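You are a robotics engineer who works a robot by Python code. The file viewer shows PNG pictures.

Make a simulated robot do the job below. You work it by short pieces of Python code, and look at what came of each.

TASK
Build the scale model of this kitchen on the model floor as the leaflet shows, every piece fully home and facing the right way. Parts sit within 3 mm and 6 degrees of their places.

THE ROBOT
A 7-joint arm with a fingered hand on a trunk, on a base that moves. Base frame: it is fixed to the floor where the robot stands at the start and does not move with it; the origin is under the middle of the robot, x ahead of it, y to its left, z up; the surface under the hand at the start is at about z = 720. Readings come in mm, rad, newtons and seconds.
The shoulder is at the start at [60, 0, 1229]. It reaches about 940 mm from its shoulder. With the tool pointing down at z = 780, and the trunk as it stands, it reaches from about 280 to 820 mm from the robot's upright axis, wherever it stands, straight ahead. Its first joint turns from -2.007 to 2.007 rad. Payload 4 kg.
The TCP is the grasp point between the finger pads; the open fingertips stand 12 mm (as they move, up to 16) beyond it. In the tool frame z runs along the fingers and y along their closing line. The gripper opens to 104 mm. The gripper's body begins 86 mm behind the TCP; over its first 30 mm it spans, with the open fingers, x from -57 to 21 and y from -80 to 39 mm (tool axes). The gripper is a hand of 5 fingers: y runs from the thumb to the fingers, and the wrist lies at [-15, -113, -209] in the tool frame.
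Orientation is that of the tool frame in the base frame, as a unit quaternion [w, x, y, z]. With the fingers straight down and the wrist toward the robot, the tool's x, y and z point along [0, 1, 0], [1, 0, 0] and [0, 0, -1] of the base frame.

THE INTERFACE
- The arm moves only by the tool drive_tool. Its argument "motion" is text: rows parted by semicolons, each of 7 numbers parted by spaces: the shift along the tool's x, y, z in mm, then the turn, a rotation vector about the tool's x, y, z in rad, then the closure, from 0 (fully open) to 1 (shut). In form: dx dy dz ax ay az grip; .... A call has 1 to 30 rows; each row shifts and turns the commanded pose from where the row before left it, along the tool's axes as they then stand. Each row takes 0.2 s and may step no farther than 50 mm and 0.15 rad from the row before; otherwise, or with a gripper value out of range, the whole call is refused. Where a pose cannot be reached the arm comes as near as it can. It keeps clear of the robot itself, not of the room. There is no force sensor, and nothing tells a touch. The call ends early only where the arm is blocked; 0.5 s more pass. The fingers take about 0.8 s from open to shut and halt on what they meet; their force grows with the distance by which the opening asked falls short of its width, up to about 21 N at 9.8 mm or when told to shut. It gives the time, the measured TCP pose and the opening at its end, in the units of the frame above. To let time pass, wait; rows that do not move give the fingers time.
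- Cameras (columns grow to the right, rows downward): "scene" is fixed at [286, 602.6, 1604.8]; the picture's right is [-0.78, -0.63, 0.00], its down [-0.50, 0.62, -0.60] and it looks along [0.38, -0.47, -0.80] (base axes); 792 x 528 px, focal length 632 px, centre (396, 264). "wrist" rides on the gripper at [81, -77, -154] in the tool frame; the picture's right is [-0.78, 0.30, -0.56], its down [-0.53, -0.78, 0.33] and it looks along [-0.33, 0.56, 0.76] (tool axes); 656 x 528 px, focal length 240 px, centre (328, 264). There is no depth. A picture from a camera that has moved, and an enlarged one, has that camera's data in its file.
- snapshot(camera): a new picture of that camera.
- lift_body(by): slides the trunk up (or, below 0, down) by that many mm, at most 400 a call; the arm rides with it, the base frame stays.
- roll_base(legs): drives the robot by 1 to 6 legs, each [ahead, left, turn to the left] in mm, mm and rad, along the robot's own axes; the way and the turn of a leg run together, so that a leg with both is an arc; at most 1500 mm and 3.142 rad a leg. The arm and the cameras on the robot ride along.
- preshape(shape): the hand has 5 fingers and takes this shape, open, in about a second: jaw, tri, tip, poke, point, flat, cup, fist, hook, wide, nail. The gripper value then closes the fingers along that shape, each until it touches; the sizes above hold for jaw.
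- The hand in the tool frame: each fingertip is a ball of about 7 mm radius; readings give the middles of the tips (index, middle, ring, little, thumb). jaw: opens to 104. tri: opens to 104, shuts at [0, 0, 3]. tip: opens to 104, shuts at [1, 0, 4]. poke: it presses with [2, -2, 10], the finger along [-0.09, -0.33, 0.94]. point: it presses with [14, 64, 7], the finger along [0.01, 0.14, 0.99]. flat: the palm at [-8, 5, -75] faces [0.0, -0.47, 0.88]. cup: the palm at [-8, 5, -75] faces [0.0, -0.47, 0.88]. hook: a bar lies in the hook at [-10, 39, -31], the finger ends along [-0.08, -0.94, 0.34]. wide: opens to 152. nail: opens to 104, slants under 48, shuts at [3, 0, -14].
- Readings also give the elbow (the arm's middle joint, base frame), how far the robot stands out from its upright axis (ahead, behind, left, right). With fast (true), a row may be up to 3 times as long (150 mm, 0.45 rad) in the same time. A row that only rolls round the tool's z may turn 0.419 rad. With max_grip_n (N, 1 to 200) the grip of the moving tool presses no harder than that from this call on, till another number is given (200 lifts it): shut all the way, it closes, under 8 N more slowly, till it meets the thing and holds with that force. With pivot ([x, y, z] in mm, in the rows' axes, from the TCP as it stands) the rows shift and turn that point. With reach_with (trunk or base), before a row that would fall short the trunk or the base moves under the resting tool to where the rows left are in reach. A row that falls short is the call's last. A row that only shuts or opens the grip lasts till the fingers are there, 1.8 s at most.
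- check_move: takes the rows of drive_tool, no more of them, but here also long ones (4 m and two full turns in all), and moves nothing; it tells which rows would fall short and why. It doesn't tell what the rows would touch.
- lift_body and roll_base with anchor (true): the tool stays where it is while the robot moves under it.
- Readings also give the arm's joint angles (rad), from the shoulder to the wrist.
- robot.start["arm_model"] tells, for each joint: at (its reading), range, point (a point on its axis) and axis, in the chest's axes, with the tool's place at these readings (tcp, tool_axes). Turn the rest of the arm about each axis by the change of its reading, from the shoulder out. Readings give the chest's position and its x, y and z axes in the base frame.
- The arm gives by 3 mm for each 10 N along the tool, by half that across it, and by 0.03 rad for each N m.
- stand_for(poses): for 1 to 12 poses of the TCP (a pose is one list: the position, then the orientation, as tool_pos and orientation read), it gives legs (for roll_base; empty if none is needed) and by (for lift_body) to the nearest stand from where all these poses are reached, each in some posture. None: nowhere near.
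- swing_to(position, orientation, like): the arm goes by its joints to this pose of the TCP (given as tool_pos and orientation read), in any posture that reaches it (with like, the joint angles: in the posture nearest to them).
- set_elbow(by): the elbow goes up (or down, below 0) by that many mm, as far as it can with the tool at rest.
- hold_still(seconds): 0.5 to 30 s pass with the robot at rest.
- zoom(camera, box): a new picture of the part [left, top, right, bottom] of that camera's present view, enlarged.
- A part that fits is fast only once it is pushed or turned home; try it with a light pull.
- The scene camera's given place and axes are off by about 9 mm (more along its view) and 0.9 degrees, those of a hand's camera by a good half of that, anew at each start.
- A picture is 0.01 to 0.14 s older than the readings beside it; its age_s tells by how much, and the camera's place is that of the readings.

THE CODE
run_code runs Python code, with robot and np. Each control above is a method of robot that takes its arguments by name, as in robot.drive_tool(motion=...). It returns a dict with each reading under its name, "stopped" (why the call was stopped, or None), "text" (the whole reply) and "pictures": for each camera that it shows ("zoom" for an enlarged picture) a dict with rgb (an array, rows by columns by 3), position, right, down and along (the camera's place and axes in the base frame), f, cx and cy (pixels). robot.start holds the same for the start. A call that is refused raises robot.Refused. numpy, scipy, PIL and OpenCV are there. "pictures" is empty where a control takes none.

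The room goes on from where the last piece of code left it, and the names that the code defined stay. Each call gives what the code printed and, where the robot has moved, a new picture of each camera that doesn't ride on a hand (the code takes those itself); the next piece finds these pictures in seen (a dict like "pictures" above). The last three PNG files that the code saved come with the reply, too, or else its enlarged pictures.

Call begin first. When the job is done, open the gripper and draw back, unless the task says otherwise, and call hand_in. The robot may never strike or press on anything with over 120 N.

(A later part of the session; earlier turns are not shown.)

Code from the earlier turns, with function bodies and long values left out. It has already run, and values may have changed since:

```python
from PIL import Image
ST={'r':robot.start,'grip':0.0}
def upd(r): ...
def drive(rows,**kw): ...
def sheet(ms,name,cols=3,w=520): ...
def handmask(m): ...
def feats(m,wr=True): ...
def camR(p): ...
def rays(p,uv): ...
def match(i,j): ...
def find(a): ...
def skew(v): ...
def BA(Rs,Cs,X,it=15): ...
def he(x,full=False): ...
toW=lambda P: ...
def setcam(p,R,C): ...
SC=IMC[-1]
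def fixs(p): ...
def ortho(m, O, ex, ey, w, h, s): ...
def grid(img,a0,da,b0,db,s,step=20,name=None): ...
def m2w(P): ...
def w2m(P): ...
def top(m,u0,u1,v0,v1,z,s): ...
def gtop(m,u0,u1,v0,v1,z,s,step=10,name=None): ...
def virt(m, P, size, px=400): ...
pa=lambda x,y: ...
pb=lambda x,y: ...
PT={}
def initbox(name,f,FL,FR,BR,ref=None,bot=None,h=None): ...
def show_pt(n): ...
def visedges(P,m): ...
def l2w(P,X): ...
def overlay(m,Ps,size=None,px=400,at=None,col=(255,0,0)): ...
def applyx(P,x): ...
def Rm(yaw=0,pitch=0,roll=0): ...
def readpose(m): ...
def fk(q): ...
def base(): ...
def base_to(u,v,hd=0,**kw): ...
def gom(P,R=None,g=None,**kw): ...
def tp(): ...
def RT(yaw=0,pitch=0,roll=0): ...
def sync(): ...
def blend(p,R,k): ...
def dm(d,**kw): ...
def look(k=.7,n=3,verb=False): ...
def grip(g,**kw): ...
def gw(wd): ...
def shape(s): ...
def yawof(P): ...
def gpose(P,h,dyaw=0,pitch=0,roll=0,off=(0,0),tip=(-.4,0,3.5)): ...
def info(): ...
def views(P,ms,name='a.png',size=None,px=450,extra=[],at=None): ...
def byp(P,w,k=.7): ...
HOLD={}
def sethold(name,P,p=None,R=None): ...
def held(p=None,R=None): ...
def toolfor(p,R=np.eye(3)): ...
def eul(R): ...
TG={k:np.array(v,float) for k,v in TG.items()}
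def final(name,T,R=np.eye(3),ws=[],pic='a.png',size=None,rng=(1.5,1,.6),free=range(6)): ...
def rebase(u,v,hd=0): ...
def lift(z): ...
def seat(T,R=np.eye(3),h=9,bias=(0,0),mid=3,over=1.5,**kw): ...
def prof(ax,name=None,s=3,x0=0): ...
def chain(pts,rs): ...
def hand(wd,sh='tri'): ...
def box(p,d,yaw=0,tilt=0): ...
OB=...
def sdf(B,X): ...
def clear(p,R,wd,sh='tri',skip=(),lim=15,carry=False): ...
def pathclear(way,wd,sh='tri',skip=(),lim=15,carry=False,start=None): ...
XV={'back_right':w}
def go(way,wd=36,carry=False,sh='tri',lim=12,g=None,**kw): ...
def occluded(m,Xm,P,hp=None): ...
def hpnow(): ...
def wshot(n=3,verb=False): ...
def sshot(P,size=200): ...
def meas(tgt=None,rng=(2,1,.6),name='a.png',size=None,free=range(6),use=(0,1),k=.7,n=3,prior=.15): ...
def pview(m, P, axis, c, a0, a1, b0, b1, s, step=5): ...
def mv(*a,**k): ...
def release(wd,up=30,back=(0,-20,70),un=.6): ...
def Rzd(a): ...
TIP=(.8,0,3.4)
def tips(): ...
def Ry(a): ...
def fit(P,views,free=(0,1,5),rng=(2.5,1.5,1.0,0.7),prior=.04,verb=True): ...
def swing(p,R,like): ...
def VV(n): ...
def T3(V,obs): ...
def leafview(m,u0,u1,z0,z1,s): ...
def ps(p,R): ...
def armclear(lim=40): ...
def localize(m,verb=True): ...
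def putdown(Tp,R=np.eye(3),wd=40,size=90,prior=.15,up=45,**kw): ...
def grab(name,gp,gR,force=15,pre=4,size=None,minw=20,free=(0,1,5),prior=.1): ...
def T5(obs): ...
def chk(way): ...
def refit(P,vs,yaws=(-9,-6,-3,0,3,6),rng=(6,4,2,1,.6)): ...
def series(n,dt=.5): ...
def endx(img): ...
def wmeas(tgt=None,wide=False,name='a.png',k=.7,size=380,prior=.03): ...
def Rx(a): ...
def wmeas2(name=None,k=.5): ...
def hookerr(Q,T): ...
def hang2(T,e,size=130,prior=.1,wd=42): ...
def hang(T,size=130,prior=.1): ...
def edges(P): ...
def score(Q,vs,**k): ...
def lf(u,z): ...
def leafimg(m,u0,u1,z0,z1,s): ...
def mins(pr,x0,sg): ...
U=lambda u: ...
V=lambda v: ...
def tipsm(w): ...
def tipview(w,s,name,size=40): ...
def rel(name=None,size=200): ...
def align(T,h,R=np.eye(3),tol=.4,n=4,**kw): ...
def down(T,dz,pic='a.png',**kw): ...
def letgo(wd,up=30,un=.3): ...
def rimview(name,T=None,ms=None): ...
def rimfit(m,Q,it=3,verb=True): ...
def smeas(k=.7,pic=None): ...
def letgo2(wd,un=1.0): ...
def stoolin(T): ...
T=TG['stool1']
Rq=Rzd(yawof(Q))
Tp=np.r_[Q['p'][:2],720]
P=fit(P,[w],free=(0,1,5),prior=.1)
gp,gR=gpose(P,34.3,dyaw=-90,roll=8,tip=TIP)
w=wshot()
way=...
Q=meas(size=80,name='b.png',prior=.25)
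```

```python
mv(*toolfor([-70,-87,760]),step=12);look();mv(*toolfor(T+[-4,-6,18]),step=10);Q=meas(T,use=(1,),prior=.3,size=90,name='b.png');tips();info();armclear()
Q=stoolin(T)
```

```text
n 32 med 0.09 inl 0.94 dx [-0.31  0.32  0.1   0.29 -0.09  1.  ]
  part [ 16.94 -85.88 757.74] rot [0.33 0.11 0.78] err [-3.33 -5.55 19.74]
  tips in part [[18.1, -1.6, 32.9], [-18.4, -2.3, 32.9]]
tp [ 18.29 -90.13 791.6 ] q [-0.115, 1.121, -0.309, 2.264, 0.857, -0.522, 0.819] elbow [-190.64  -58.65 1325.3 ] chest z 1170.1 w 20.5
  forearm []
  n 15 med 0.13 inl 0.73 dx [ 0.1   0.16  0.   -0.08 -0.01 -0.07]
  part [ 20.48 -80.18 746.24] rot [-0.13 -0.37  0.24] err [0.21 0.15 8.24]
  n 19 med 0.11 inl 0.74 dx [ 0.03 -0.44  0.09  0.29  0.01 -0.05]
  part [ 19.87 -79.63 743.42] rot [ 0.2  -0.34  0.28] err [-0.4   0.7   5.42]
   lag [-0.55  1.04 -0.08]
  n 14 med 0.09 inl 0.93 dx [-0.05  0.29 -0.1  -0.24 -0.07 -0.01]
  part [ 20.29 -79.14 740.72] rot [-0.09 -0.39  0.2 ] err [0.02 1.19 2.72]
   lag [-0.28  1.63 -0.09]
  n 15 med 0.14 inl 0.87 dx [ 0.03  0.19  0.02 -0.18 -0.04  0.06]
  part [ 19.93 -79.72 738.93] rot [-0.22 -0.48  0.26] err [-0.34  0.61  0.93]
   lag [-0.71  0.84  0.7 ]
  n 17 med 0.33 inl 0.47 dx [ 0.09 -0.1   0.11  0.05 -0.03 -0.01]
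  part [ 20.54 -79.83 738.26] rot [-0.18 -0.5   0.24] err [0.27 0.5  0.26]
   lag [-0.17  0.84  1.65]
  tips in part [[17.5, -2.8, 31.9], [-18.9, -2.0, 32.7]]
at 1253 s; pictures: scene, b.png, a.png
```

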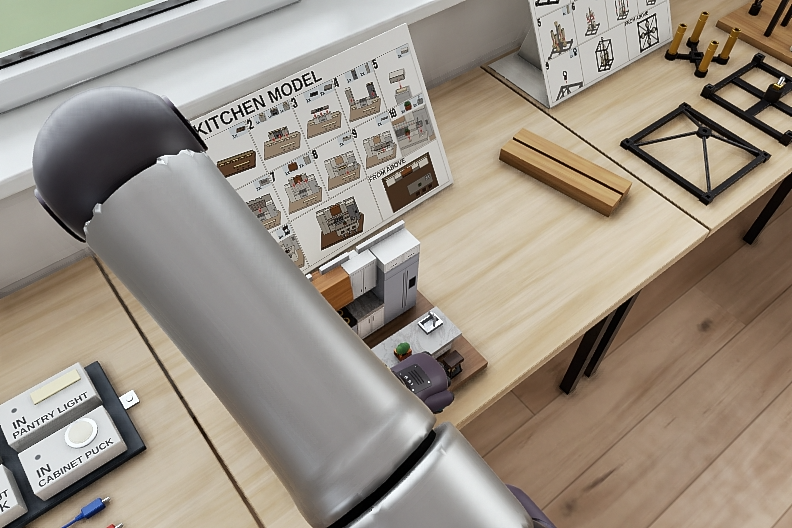

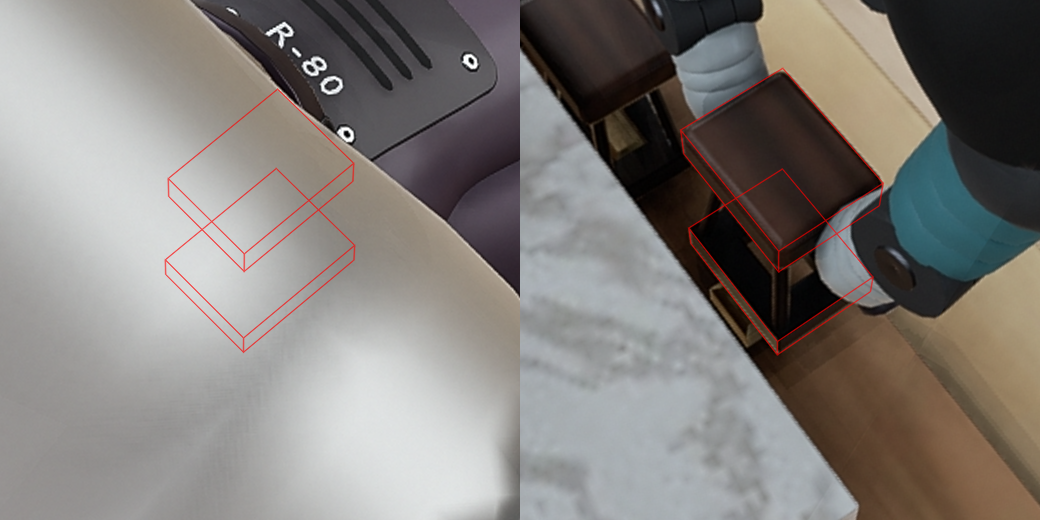

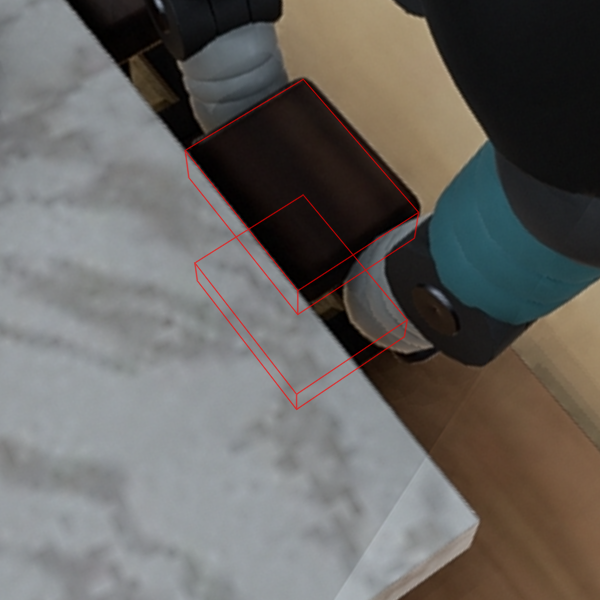

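```python
dm([-.4,-.3,0]);letgo2(27,un=.9)
go([([20,-90,900],RT(-40,0,0)),([0,-60,950],RT(0,0,0))],sh='tip',g=gw(40));wA=look();XV['finA']=wA;info()
rebase(300,-445);lift(1230);info();mv([300,-60,900],RT(20,0,0));wB=look();XV['finB']=wB
sA=sshot([0,0,800],420);XV['finS']=sA
for n in('stool1','stool2','stool3'): final(n,TG[n],ws=[wA,wB],pic=None)
views(PT['stool2'],[sA,wA,wB],'a.png',190,600,extra=[PT['stool1'],PT['stool3']])
```

```text
open 26.2 [1.1, 18.1, 3.7] [-0.1, -23.4, 3.5]
tp [  1.18 -59.5  952.1 ] q [0.478, 0.435, -0.257, 2.381, -1.213, -0.529, 0.623] elbow [ -84.43 -238.36 1489.7 ] chest z 1170.4 w 37.7
base [ 300.  -438.     0.8]
tp [452.42 -70.94 950.4 ] q [0.449, 0.672, -0.283, 2.354, -0.941, -0.674, 0.361] elbow [ 392.09 -186.95 1502.8 ] chest z 1228.0 w 37.7
  n 122 med 0.17 inl 0.66 dx [ 0.18 -0.04 -0.1   0.44 -0.22  0.38]
stool1 err [ 0.19 -0.01 -0.1 ] rot [ 0.44 -0.22  0.38]
  n 117 med 0.15 inl 0.77 dx [ 0.14 -0.42  0.57  0.5   0.31  0.02]
stool2 err [ 0.13 -0.39  0.57] rot [0.5  0.31 0.02]
  n 130 med 0.13 inl 0.71 dx [ 0.1  -0.03  0.18  0.16  0.13  1.71]
stool3 err [ 0.09 -0.02  0.18] rot [0.16 0.13 1.71]
at 1268 s; pictures: scene, a.png
```

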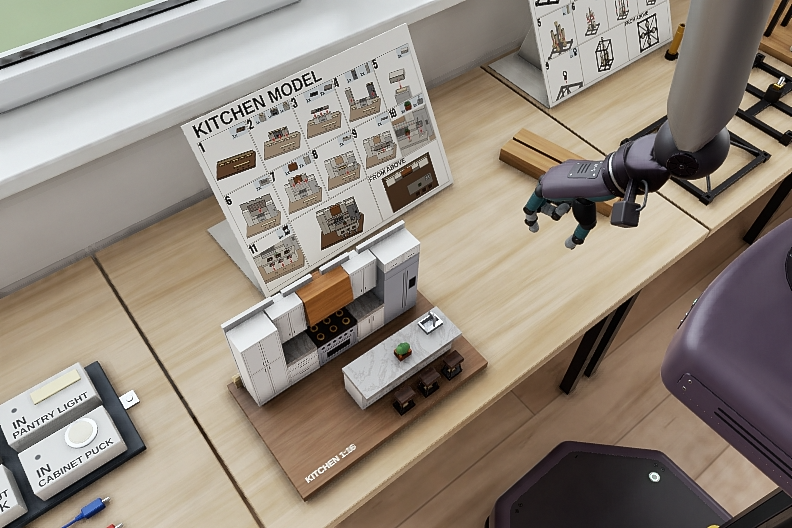

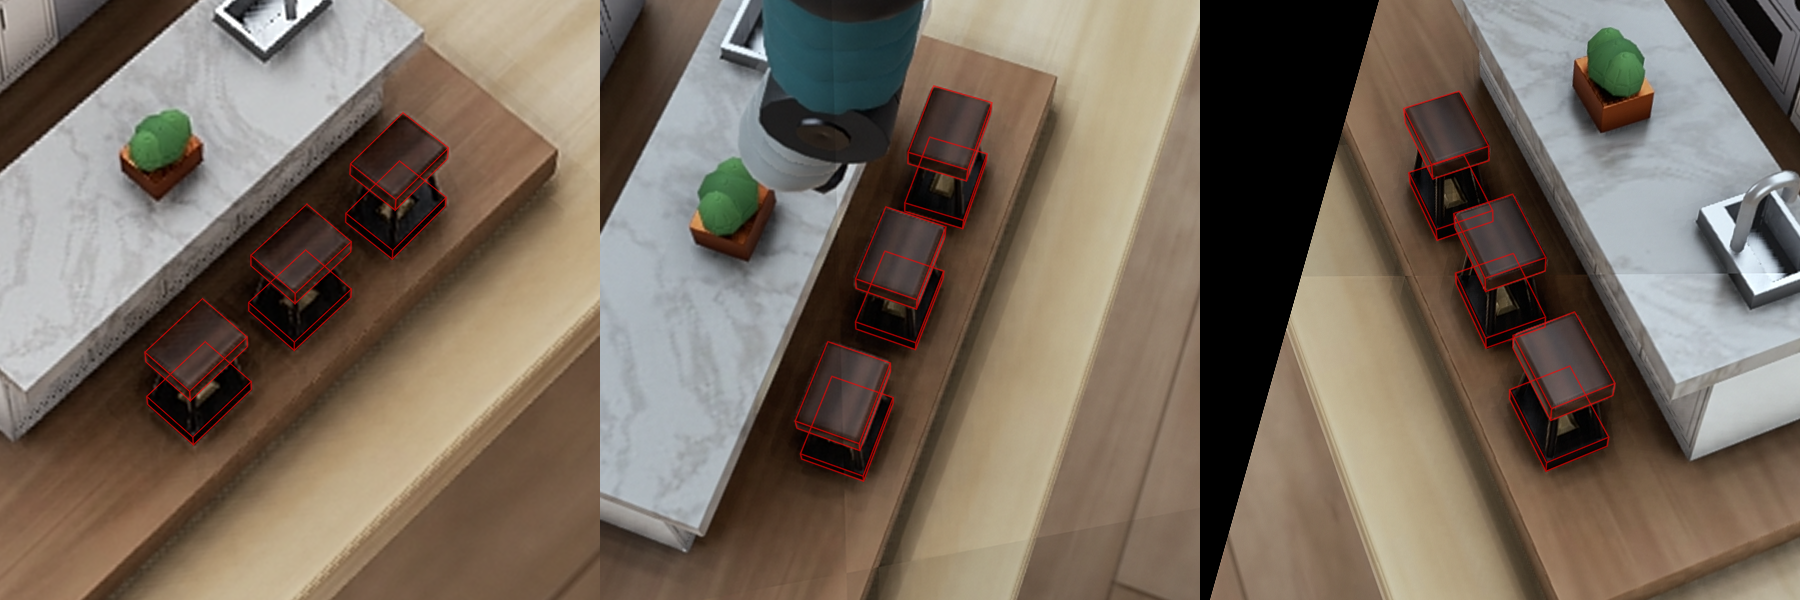

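```python
mv([150,-70,930],RT(10,0,0));wC=look();XV['finC']=wC
mv([330,-40,930],RT(0,0,0));wD=look(n=4);XV['finD']=wD
for n in TG:
    if n not in PT: print('skip',n);continue
    P=dict(PT[n]);Tn=np.array(TG[n],float);P['p']=Tn.copy();P['R']=np.eye(3)
    s=sshot(Tn+[0,0,P['d'][2]/2],max(150,np.linalg.norm(P['d'])*1.3))
    P=fit(P,[s,wA,wB,wC],free=range(6),rng=(1.5,1,.6),prior=.08,verb=False);print('%-8s'%n,'err',(P['p']-Tn).round(1),'rot',eul(P['R']).round(1))
sA=sshot([0,0,800],420)
sheet([virt(sA,m2w([0,0,800]),400,900),virt(wC,m2w([0,10,810]),400,900)],'a.png',2,900)
Image.fromarray(leafimg(wD,-45,385,720,985,4)).save('b.png')
```

```text
pantry   err [ 0.2 -0.2 -0.1] rot [-0.1  0.   0.8]
drawers  err [-0.1 -0.4  0. ] rot [-0.4 -0.1 -0.7]
range    err [ 1.  -0.7  1. ] rot [-0.2 -0.8 -0.9]
doors    err [-0.1 -0.  -0.1] rot [-0.4  0.3  0.3]
fridge   err [-0.4  0.1 -0. ] rot [-0.1  0.   0.1]
island   err [ 0.3 -0.6 -0.2] rot [-0.3 -0.  -0. ]
top1     err [-0.2  0.   0.6] rot [-0.9 -0.1 -0.8]
cook     err [-0.6  0.4  0.1] rot [-0.8  1.8  1. ]
top2     err [-0.4 -0.2 -0.2] rot [-1.1  0.6  0.5]
fcab     err [ 0.2 -0.1  0. ] rot [-0.5  0.1  0.1]
wall     err [-0.5  0.6  1.4] rot [ 0.2  0.  -0. ]
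wc1      err [ 0.4  0.  -0.1] rot [ 0.9 -0.  -0.1]
wc2      err [-0.5  0.1  0. ] rot [0.9 0.1 0.3]
hood     err [ 0.1 -0.7  0.1] rot [0.4 0.3 0.2]
itop     err [ 0.4 -0.1  0.6] rot [-0.3  0.  -0. ]
plant    err [ 0.2 -0.3  0.8] rot [ 0.  -0.3 -0.2]
sink     err [-0.2 -0.4  0.3] rot [0.3 0.1 0.1]
stool3   err [ 0.2 -0.1  0.4] rot [ 0.3 -0.2  1.2]
stool2   err [ 0.1 -0.4  0.6] rot [0.7 0.4 0.6]
stool1   err [0.2 0.  0. ] rot [ 0.9 -0.   0.9]
at 1272 s; pictures: scene, a.png, b.png
```

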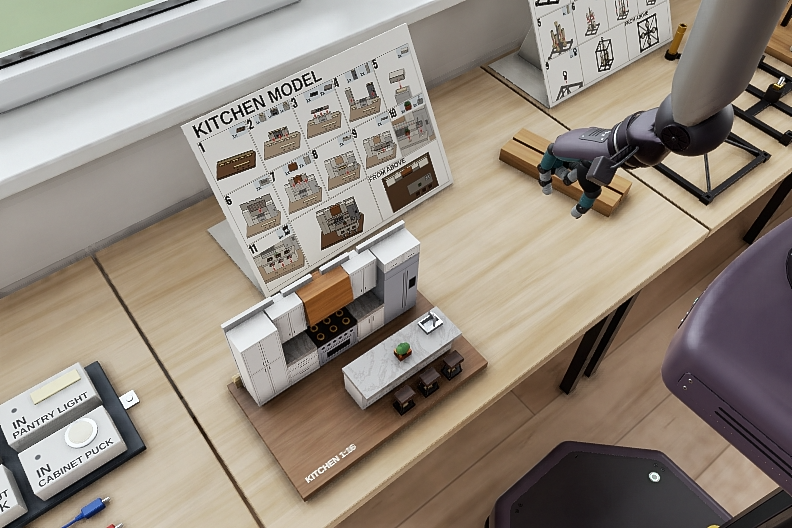

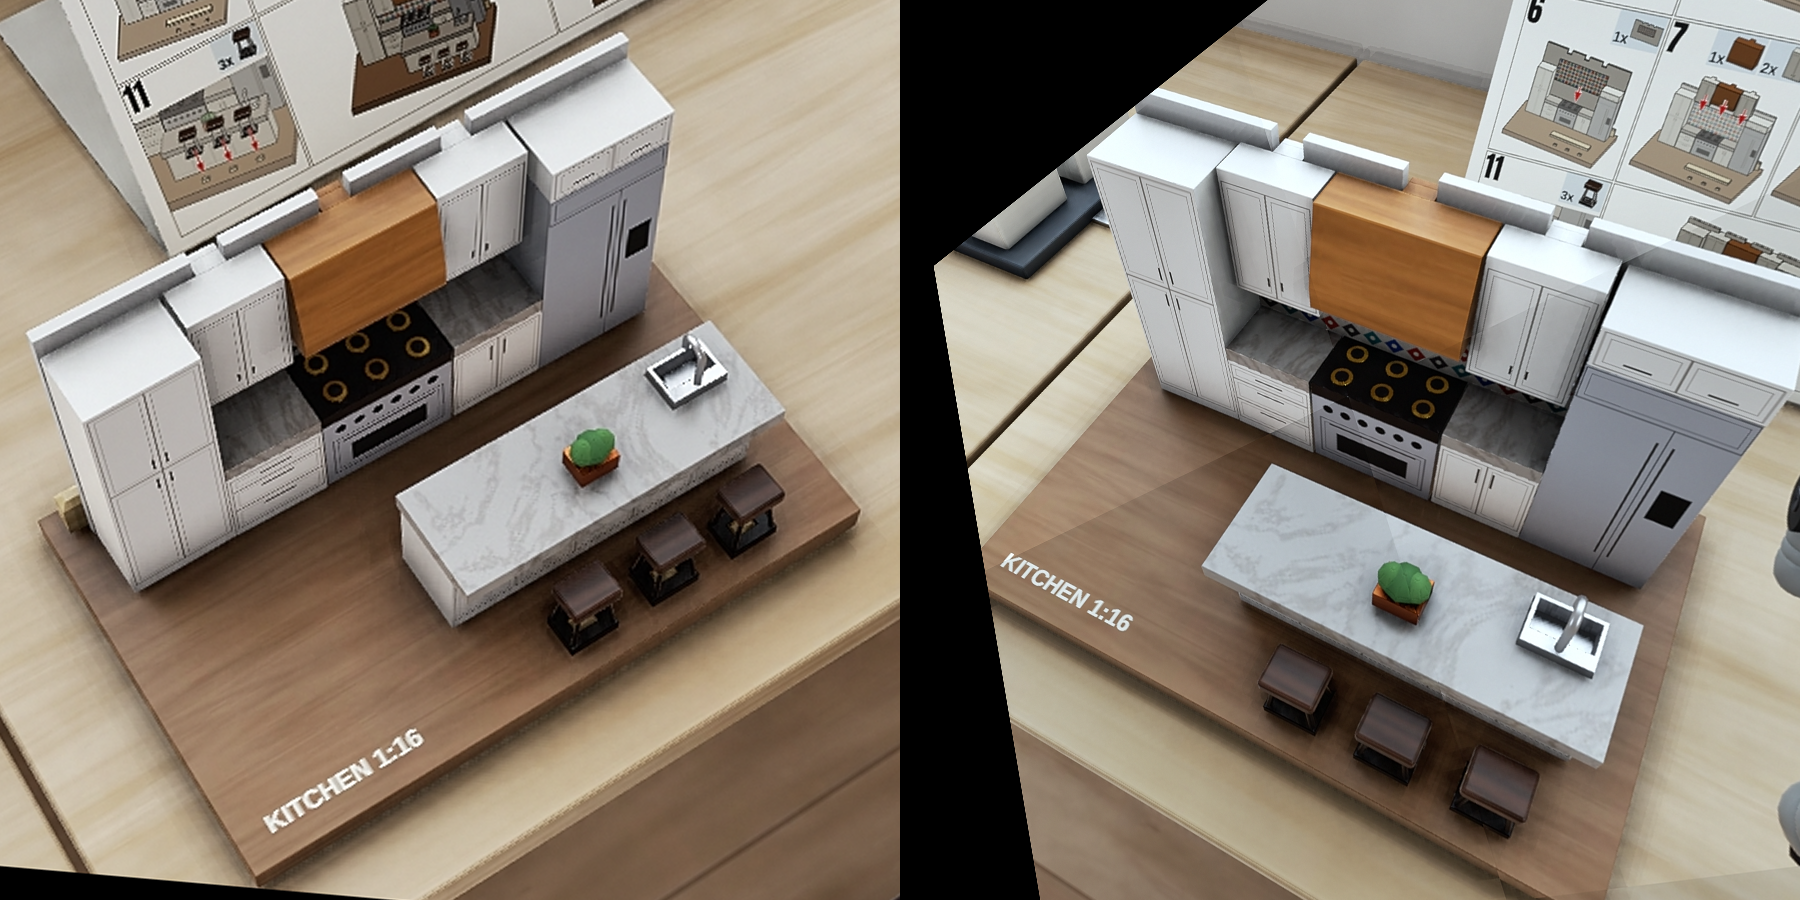

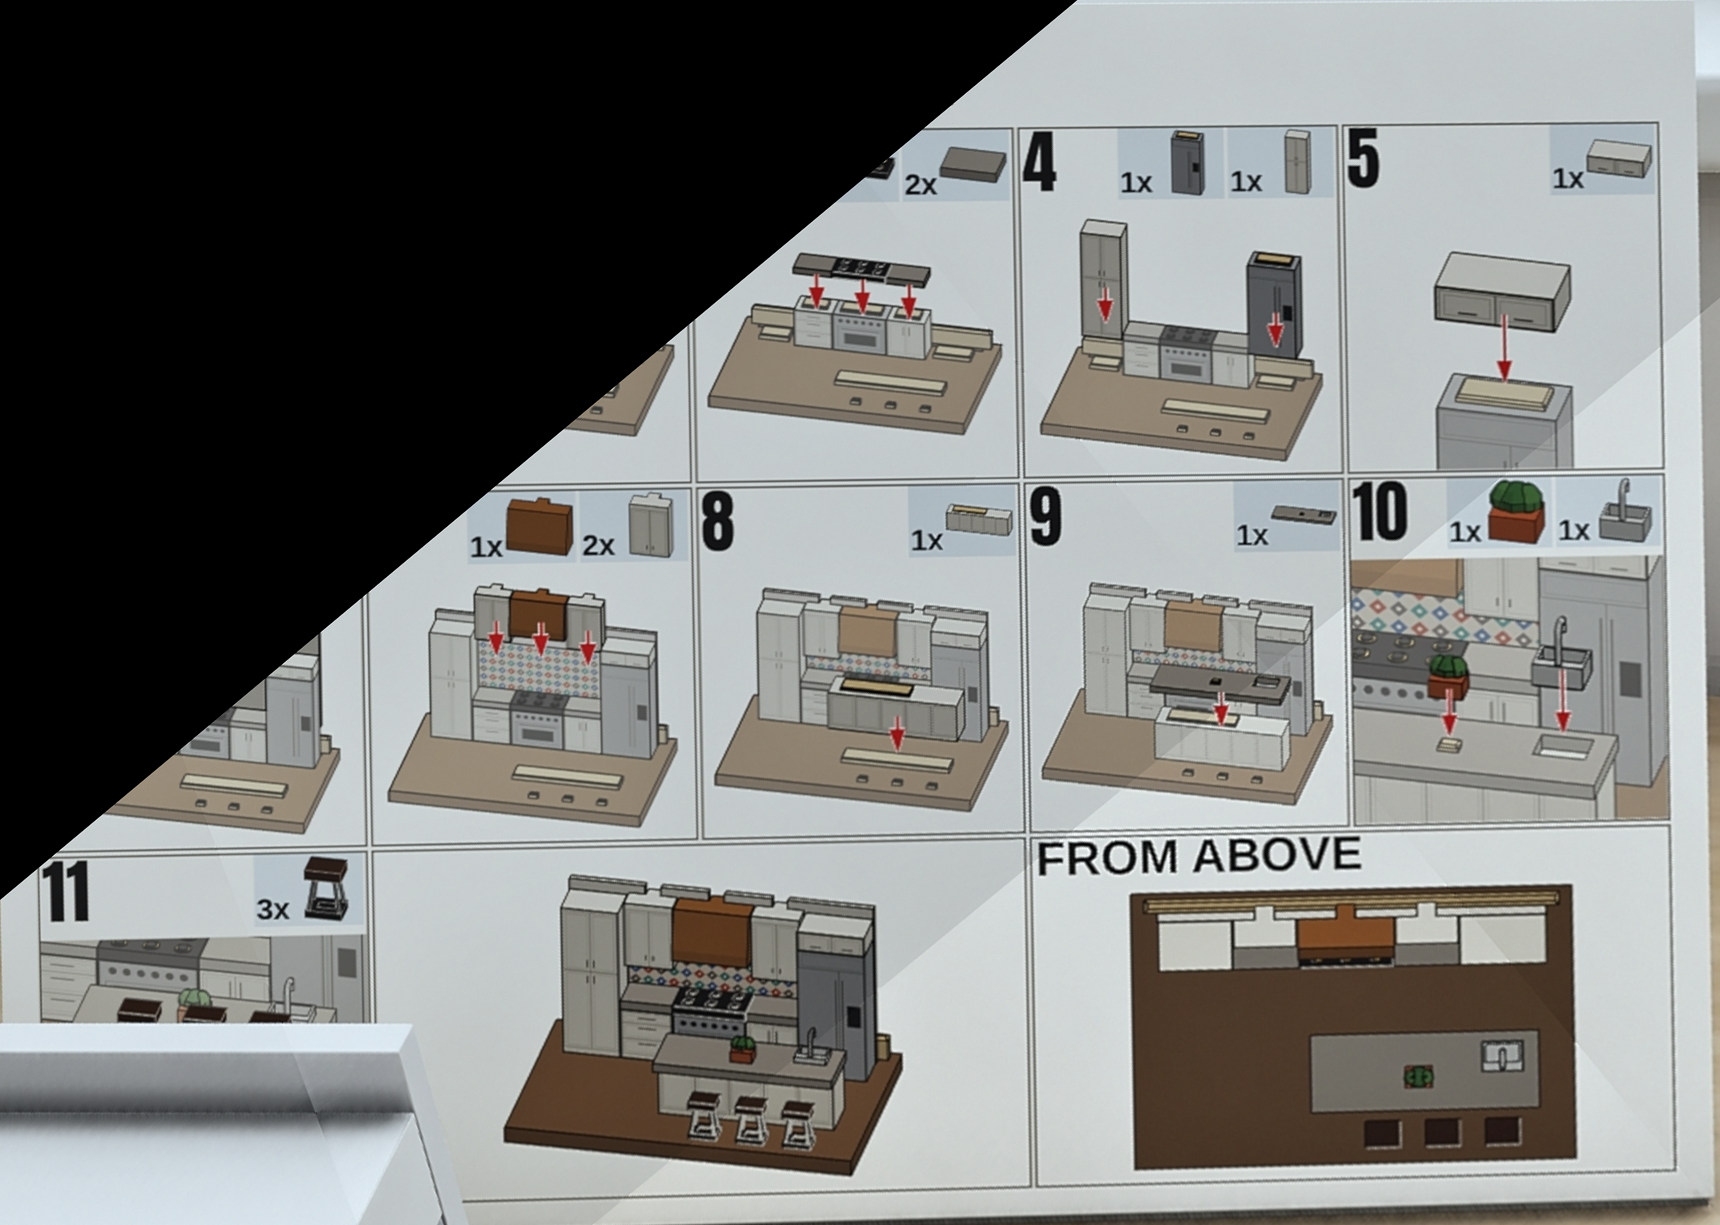

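```python
for n in('pantry','fcab','wc1','wc2','hood','wall'): print(n,TG[n],PT[n]['p'],PT[n]['d'],'top',round(PT[n]['p'][2]+PT[n]['d'][2],1))
P=dict(PT['wall']);s1=sshot([0,84,890],330)
for vs in([s1,wB,wC],[s1,wA,wD],[s1,wA,wB,wC,wD]):
    Q=fit(P,vs,free=(0,1,2,3,4),rng=(1.2,.8,.5),prior=.08);print('wall',Q['p'],eul(Q['R']),'top',Q['p']+Q['R']@[0,0,Q['d'][2]])
sheet([overlay(m,[Q],70,450,at=a) for m,a in((s1,[-130,84,895]),(s1,[130,84,895]),(wB,[130,84,895]),(wD,[130,84,895]))],'a.png',4,450)
shape('jaw');mv([420,-70,930],RT(0,0,0),g=0);upd(robot.roll_base(legs=[[-150,0,0]]));sync();info()
s=sshot([565,114,735],300);H2=fit(OB['holder'],[s],free=(0,1,5),rng=(3,1.5,.8));H0=fit(OB['holder'],[SC],free=(0,1,5),rng=(3,1.5,.8));print('holder moved',H2['p']-H0['p'],yawof(H2)-yawof(H0))
```

```text
pantry [-117.4    62.85  738.  ] [-117.27   62.68  737.86] [ 54.   36.  154.7] top 892.6
fcab [112.6   62.96 873.  ] [112.81  62.97 873.08] [64.   36.   19.56] top 892.6
wc1 [-65.7  71.4 827.6] [-65.34  71.44 827.55] [46.  20.  66.7] top 894.3
wc2 [ 55.5  71.1 827.6] [ 54.94  71.25 827.5 ] [46.  20.  66.7] top 894.2
hood [ -5.15  70.4  843.65] [ -5.08  69.55 844.01] [71.4 22.  50.6] top 894.6
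wall [  0.25  84.25 728.  ] [ -0.2  84.3 729.2] [290.2   6.  161.1] top 890.3
  n 285 med 0.08 inl 0.85 dx [ 0.12 -0.08  0.18  0.3  -0.05]
wall [ -0.01  84.64 729.38] [ 0.2  -0.05 -0.12] top [ -0.15  84.09 890.48]
  n 251 med 0.09 inl 0.84 dx [ 0.09 -0.07  0.15  0.29 -0.03]
wall [ -0.07  84.64 729.35] [ 0.19 -0.03 -0.12] top [ -0.15  84.11 890.45]
  n 401 med 0.07 inl 0.88 dx [ 0.11 -0.09  0.17  0.27 -0.04]
wall [ -0.04  84.59 729.37] [ 0.17 -0.04 -0.12] top [ -0.14  84.1  890.47]
tp [ 419.23 -222.86  928.1 ] q [0.396, 0.752, -0.204, 2.391, -0.684, -0.717, 0.19] elbow [ 393.01 -314.02 1483.3 ] chest z 1229.2 w 96.0
  n 69 med 0.09 inl 0.72 dx [ 0.03 -0.05  0.07]
  n 46 med 0.12 inl 0.87 dx [-0.11  0.16  0.05]
holder moved [ 0.14 -0.21  0.  ] 0.026413654977062606
at 1279 s; pictures: scene, a.png
```

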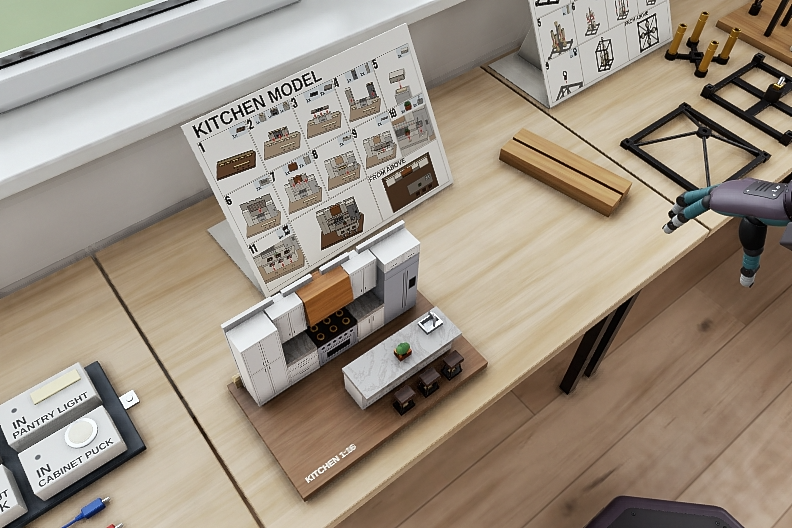

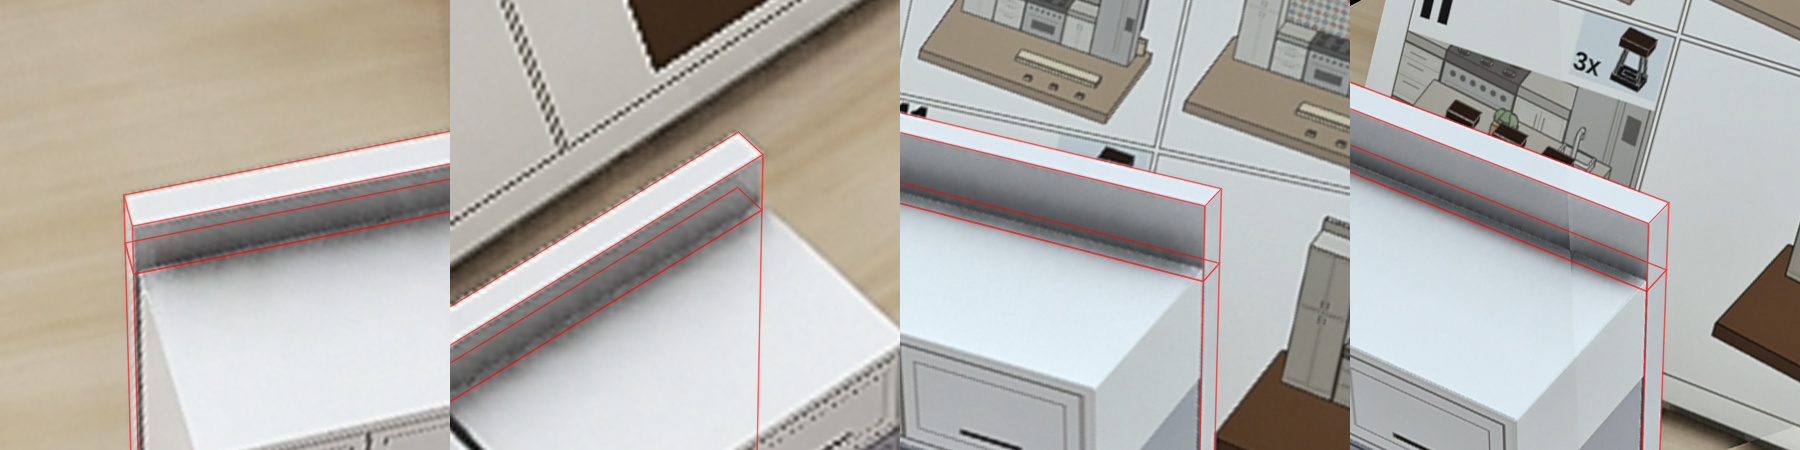

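Request:
hand_in()

```text
Handed in.
```

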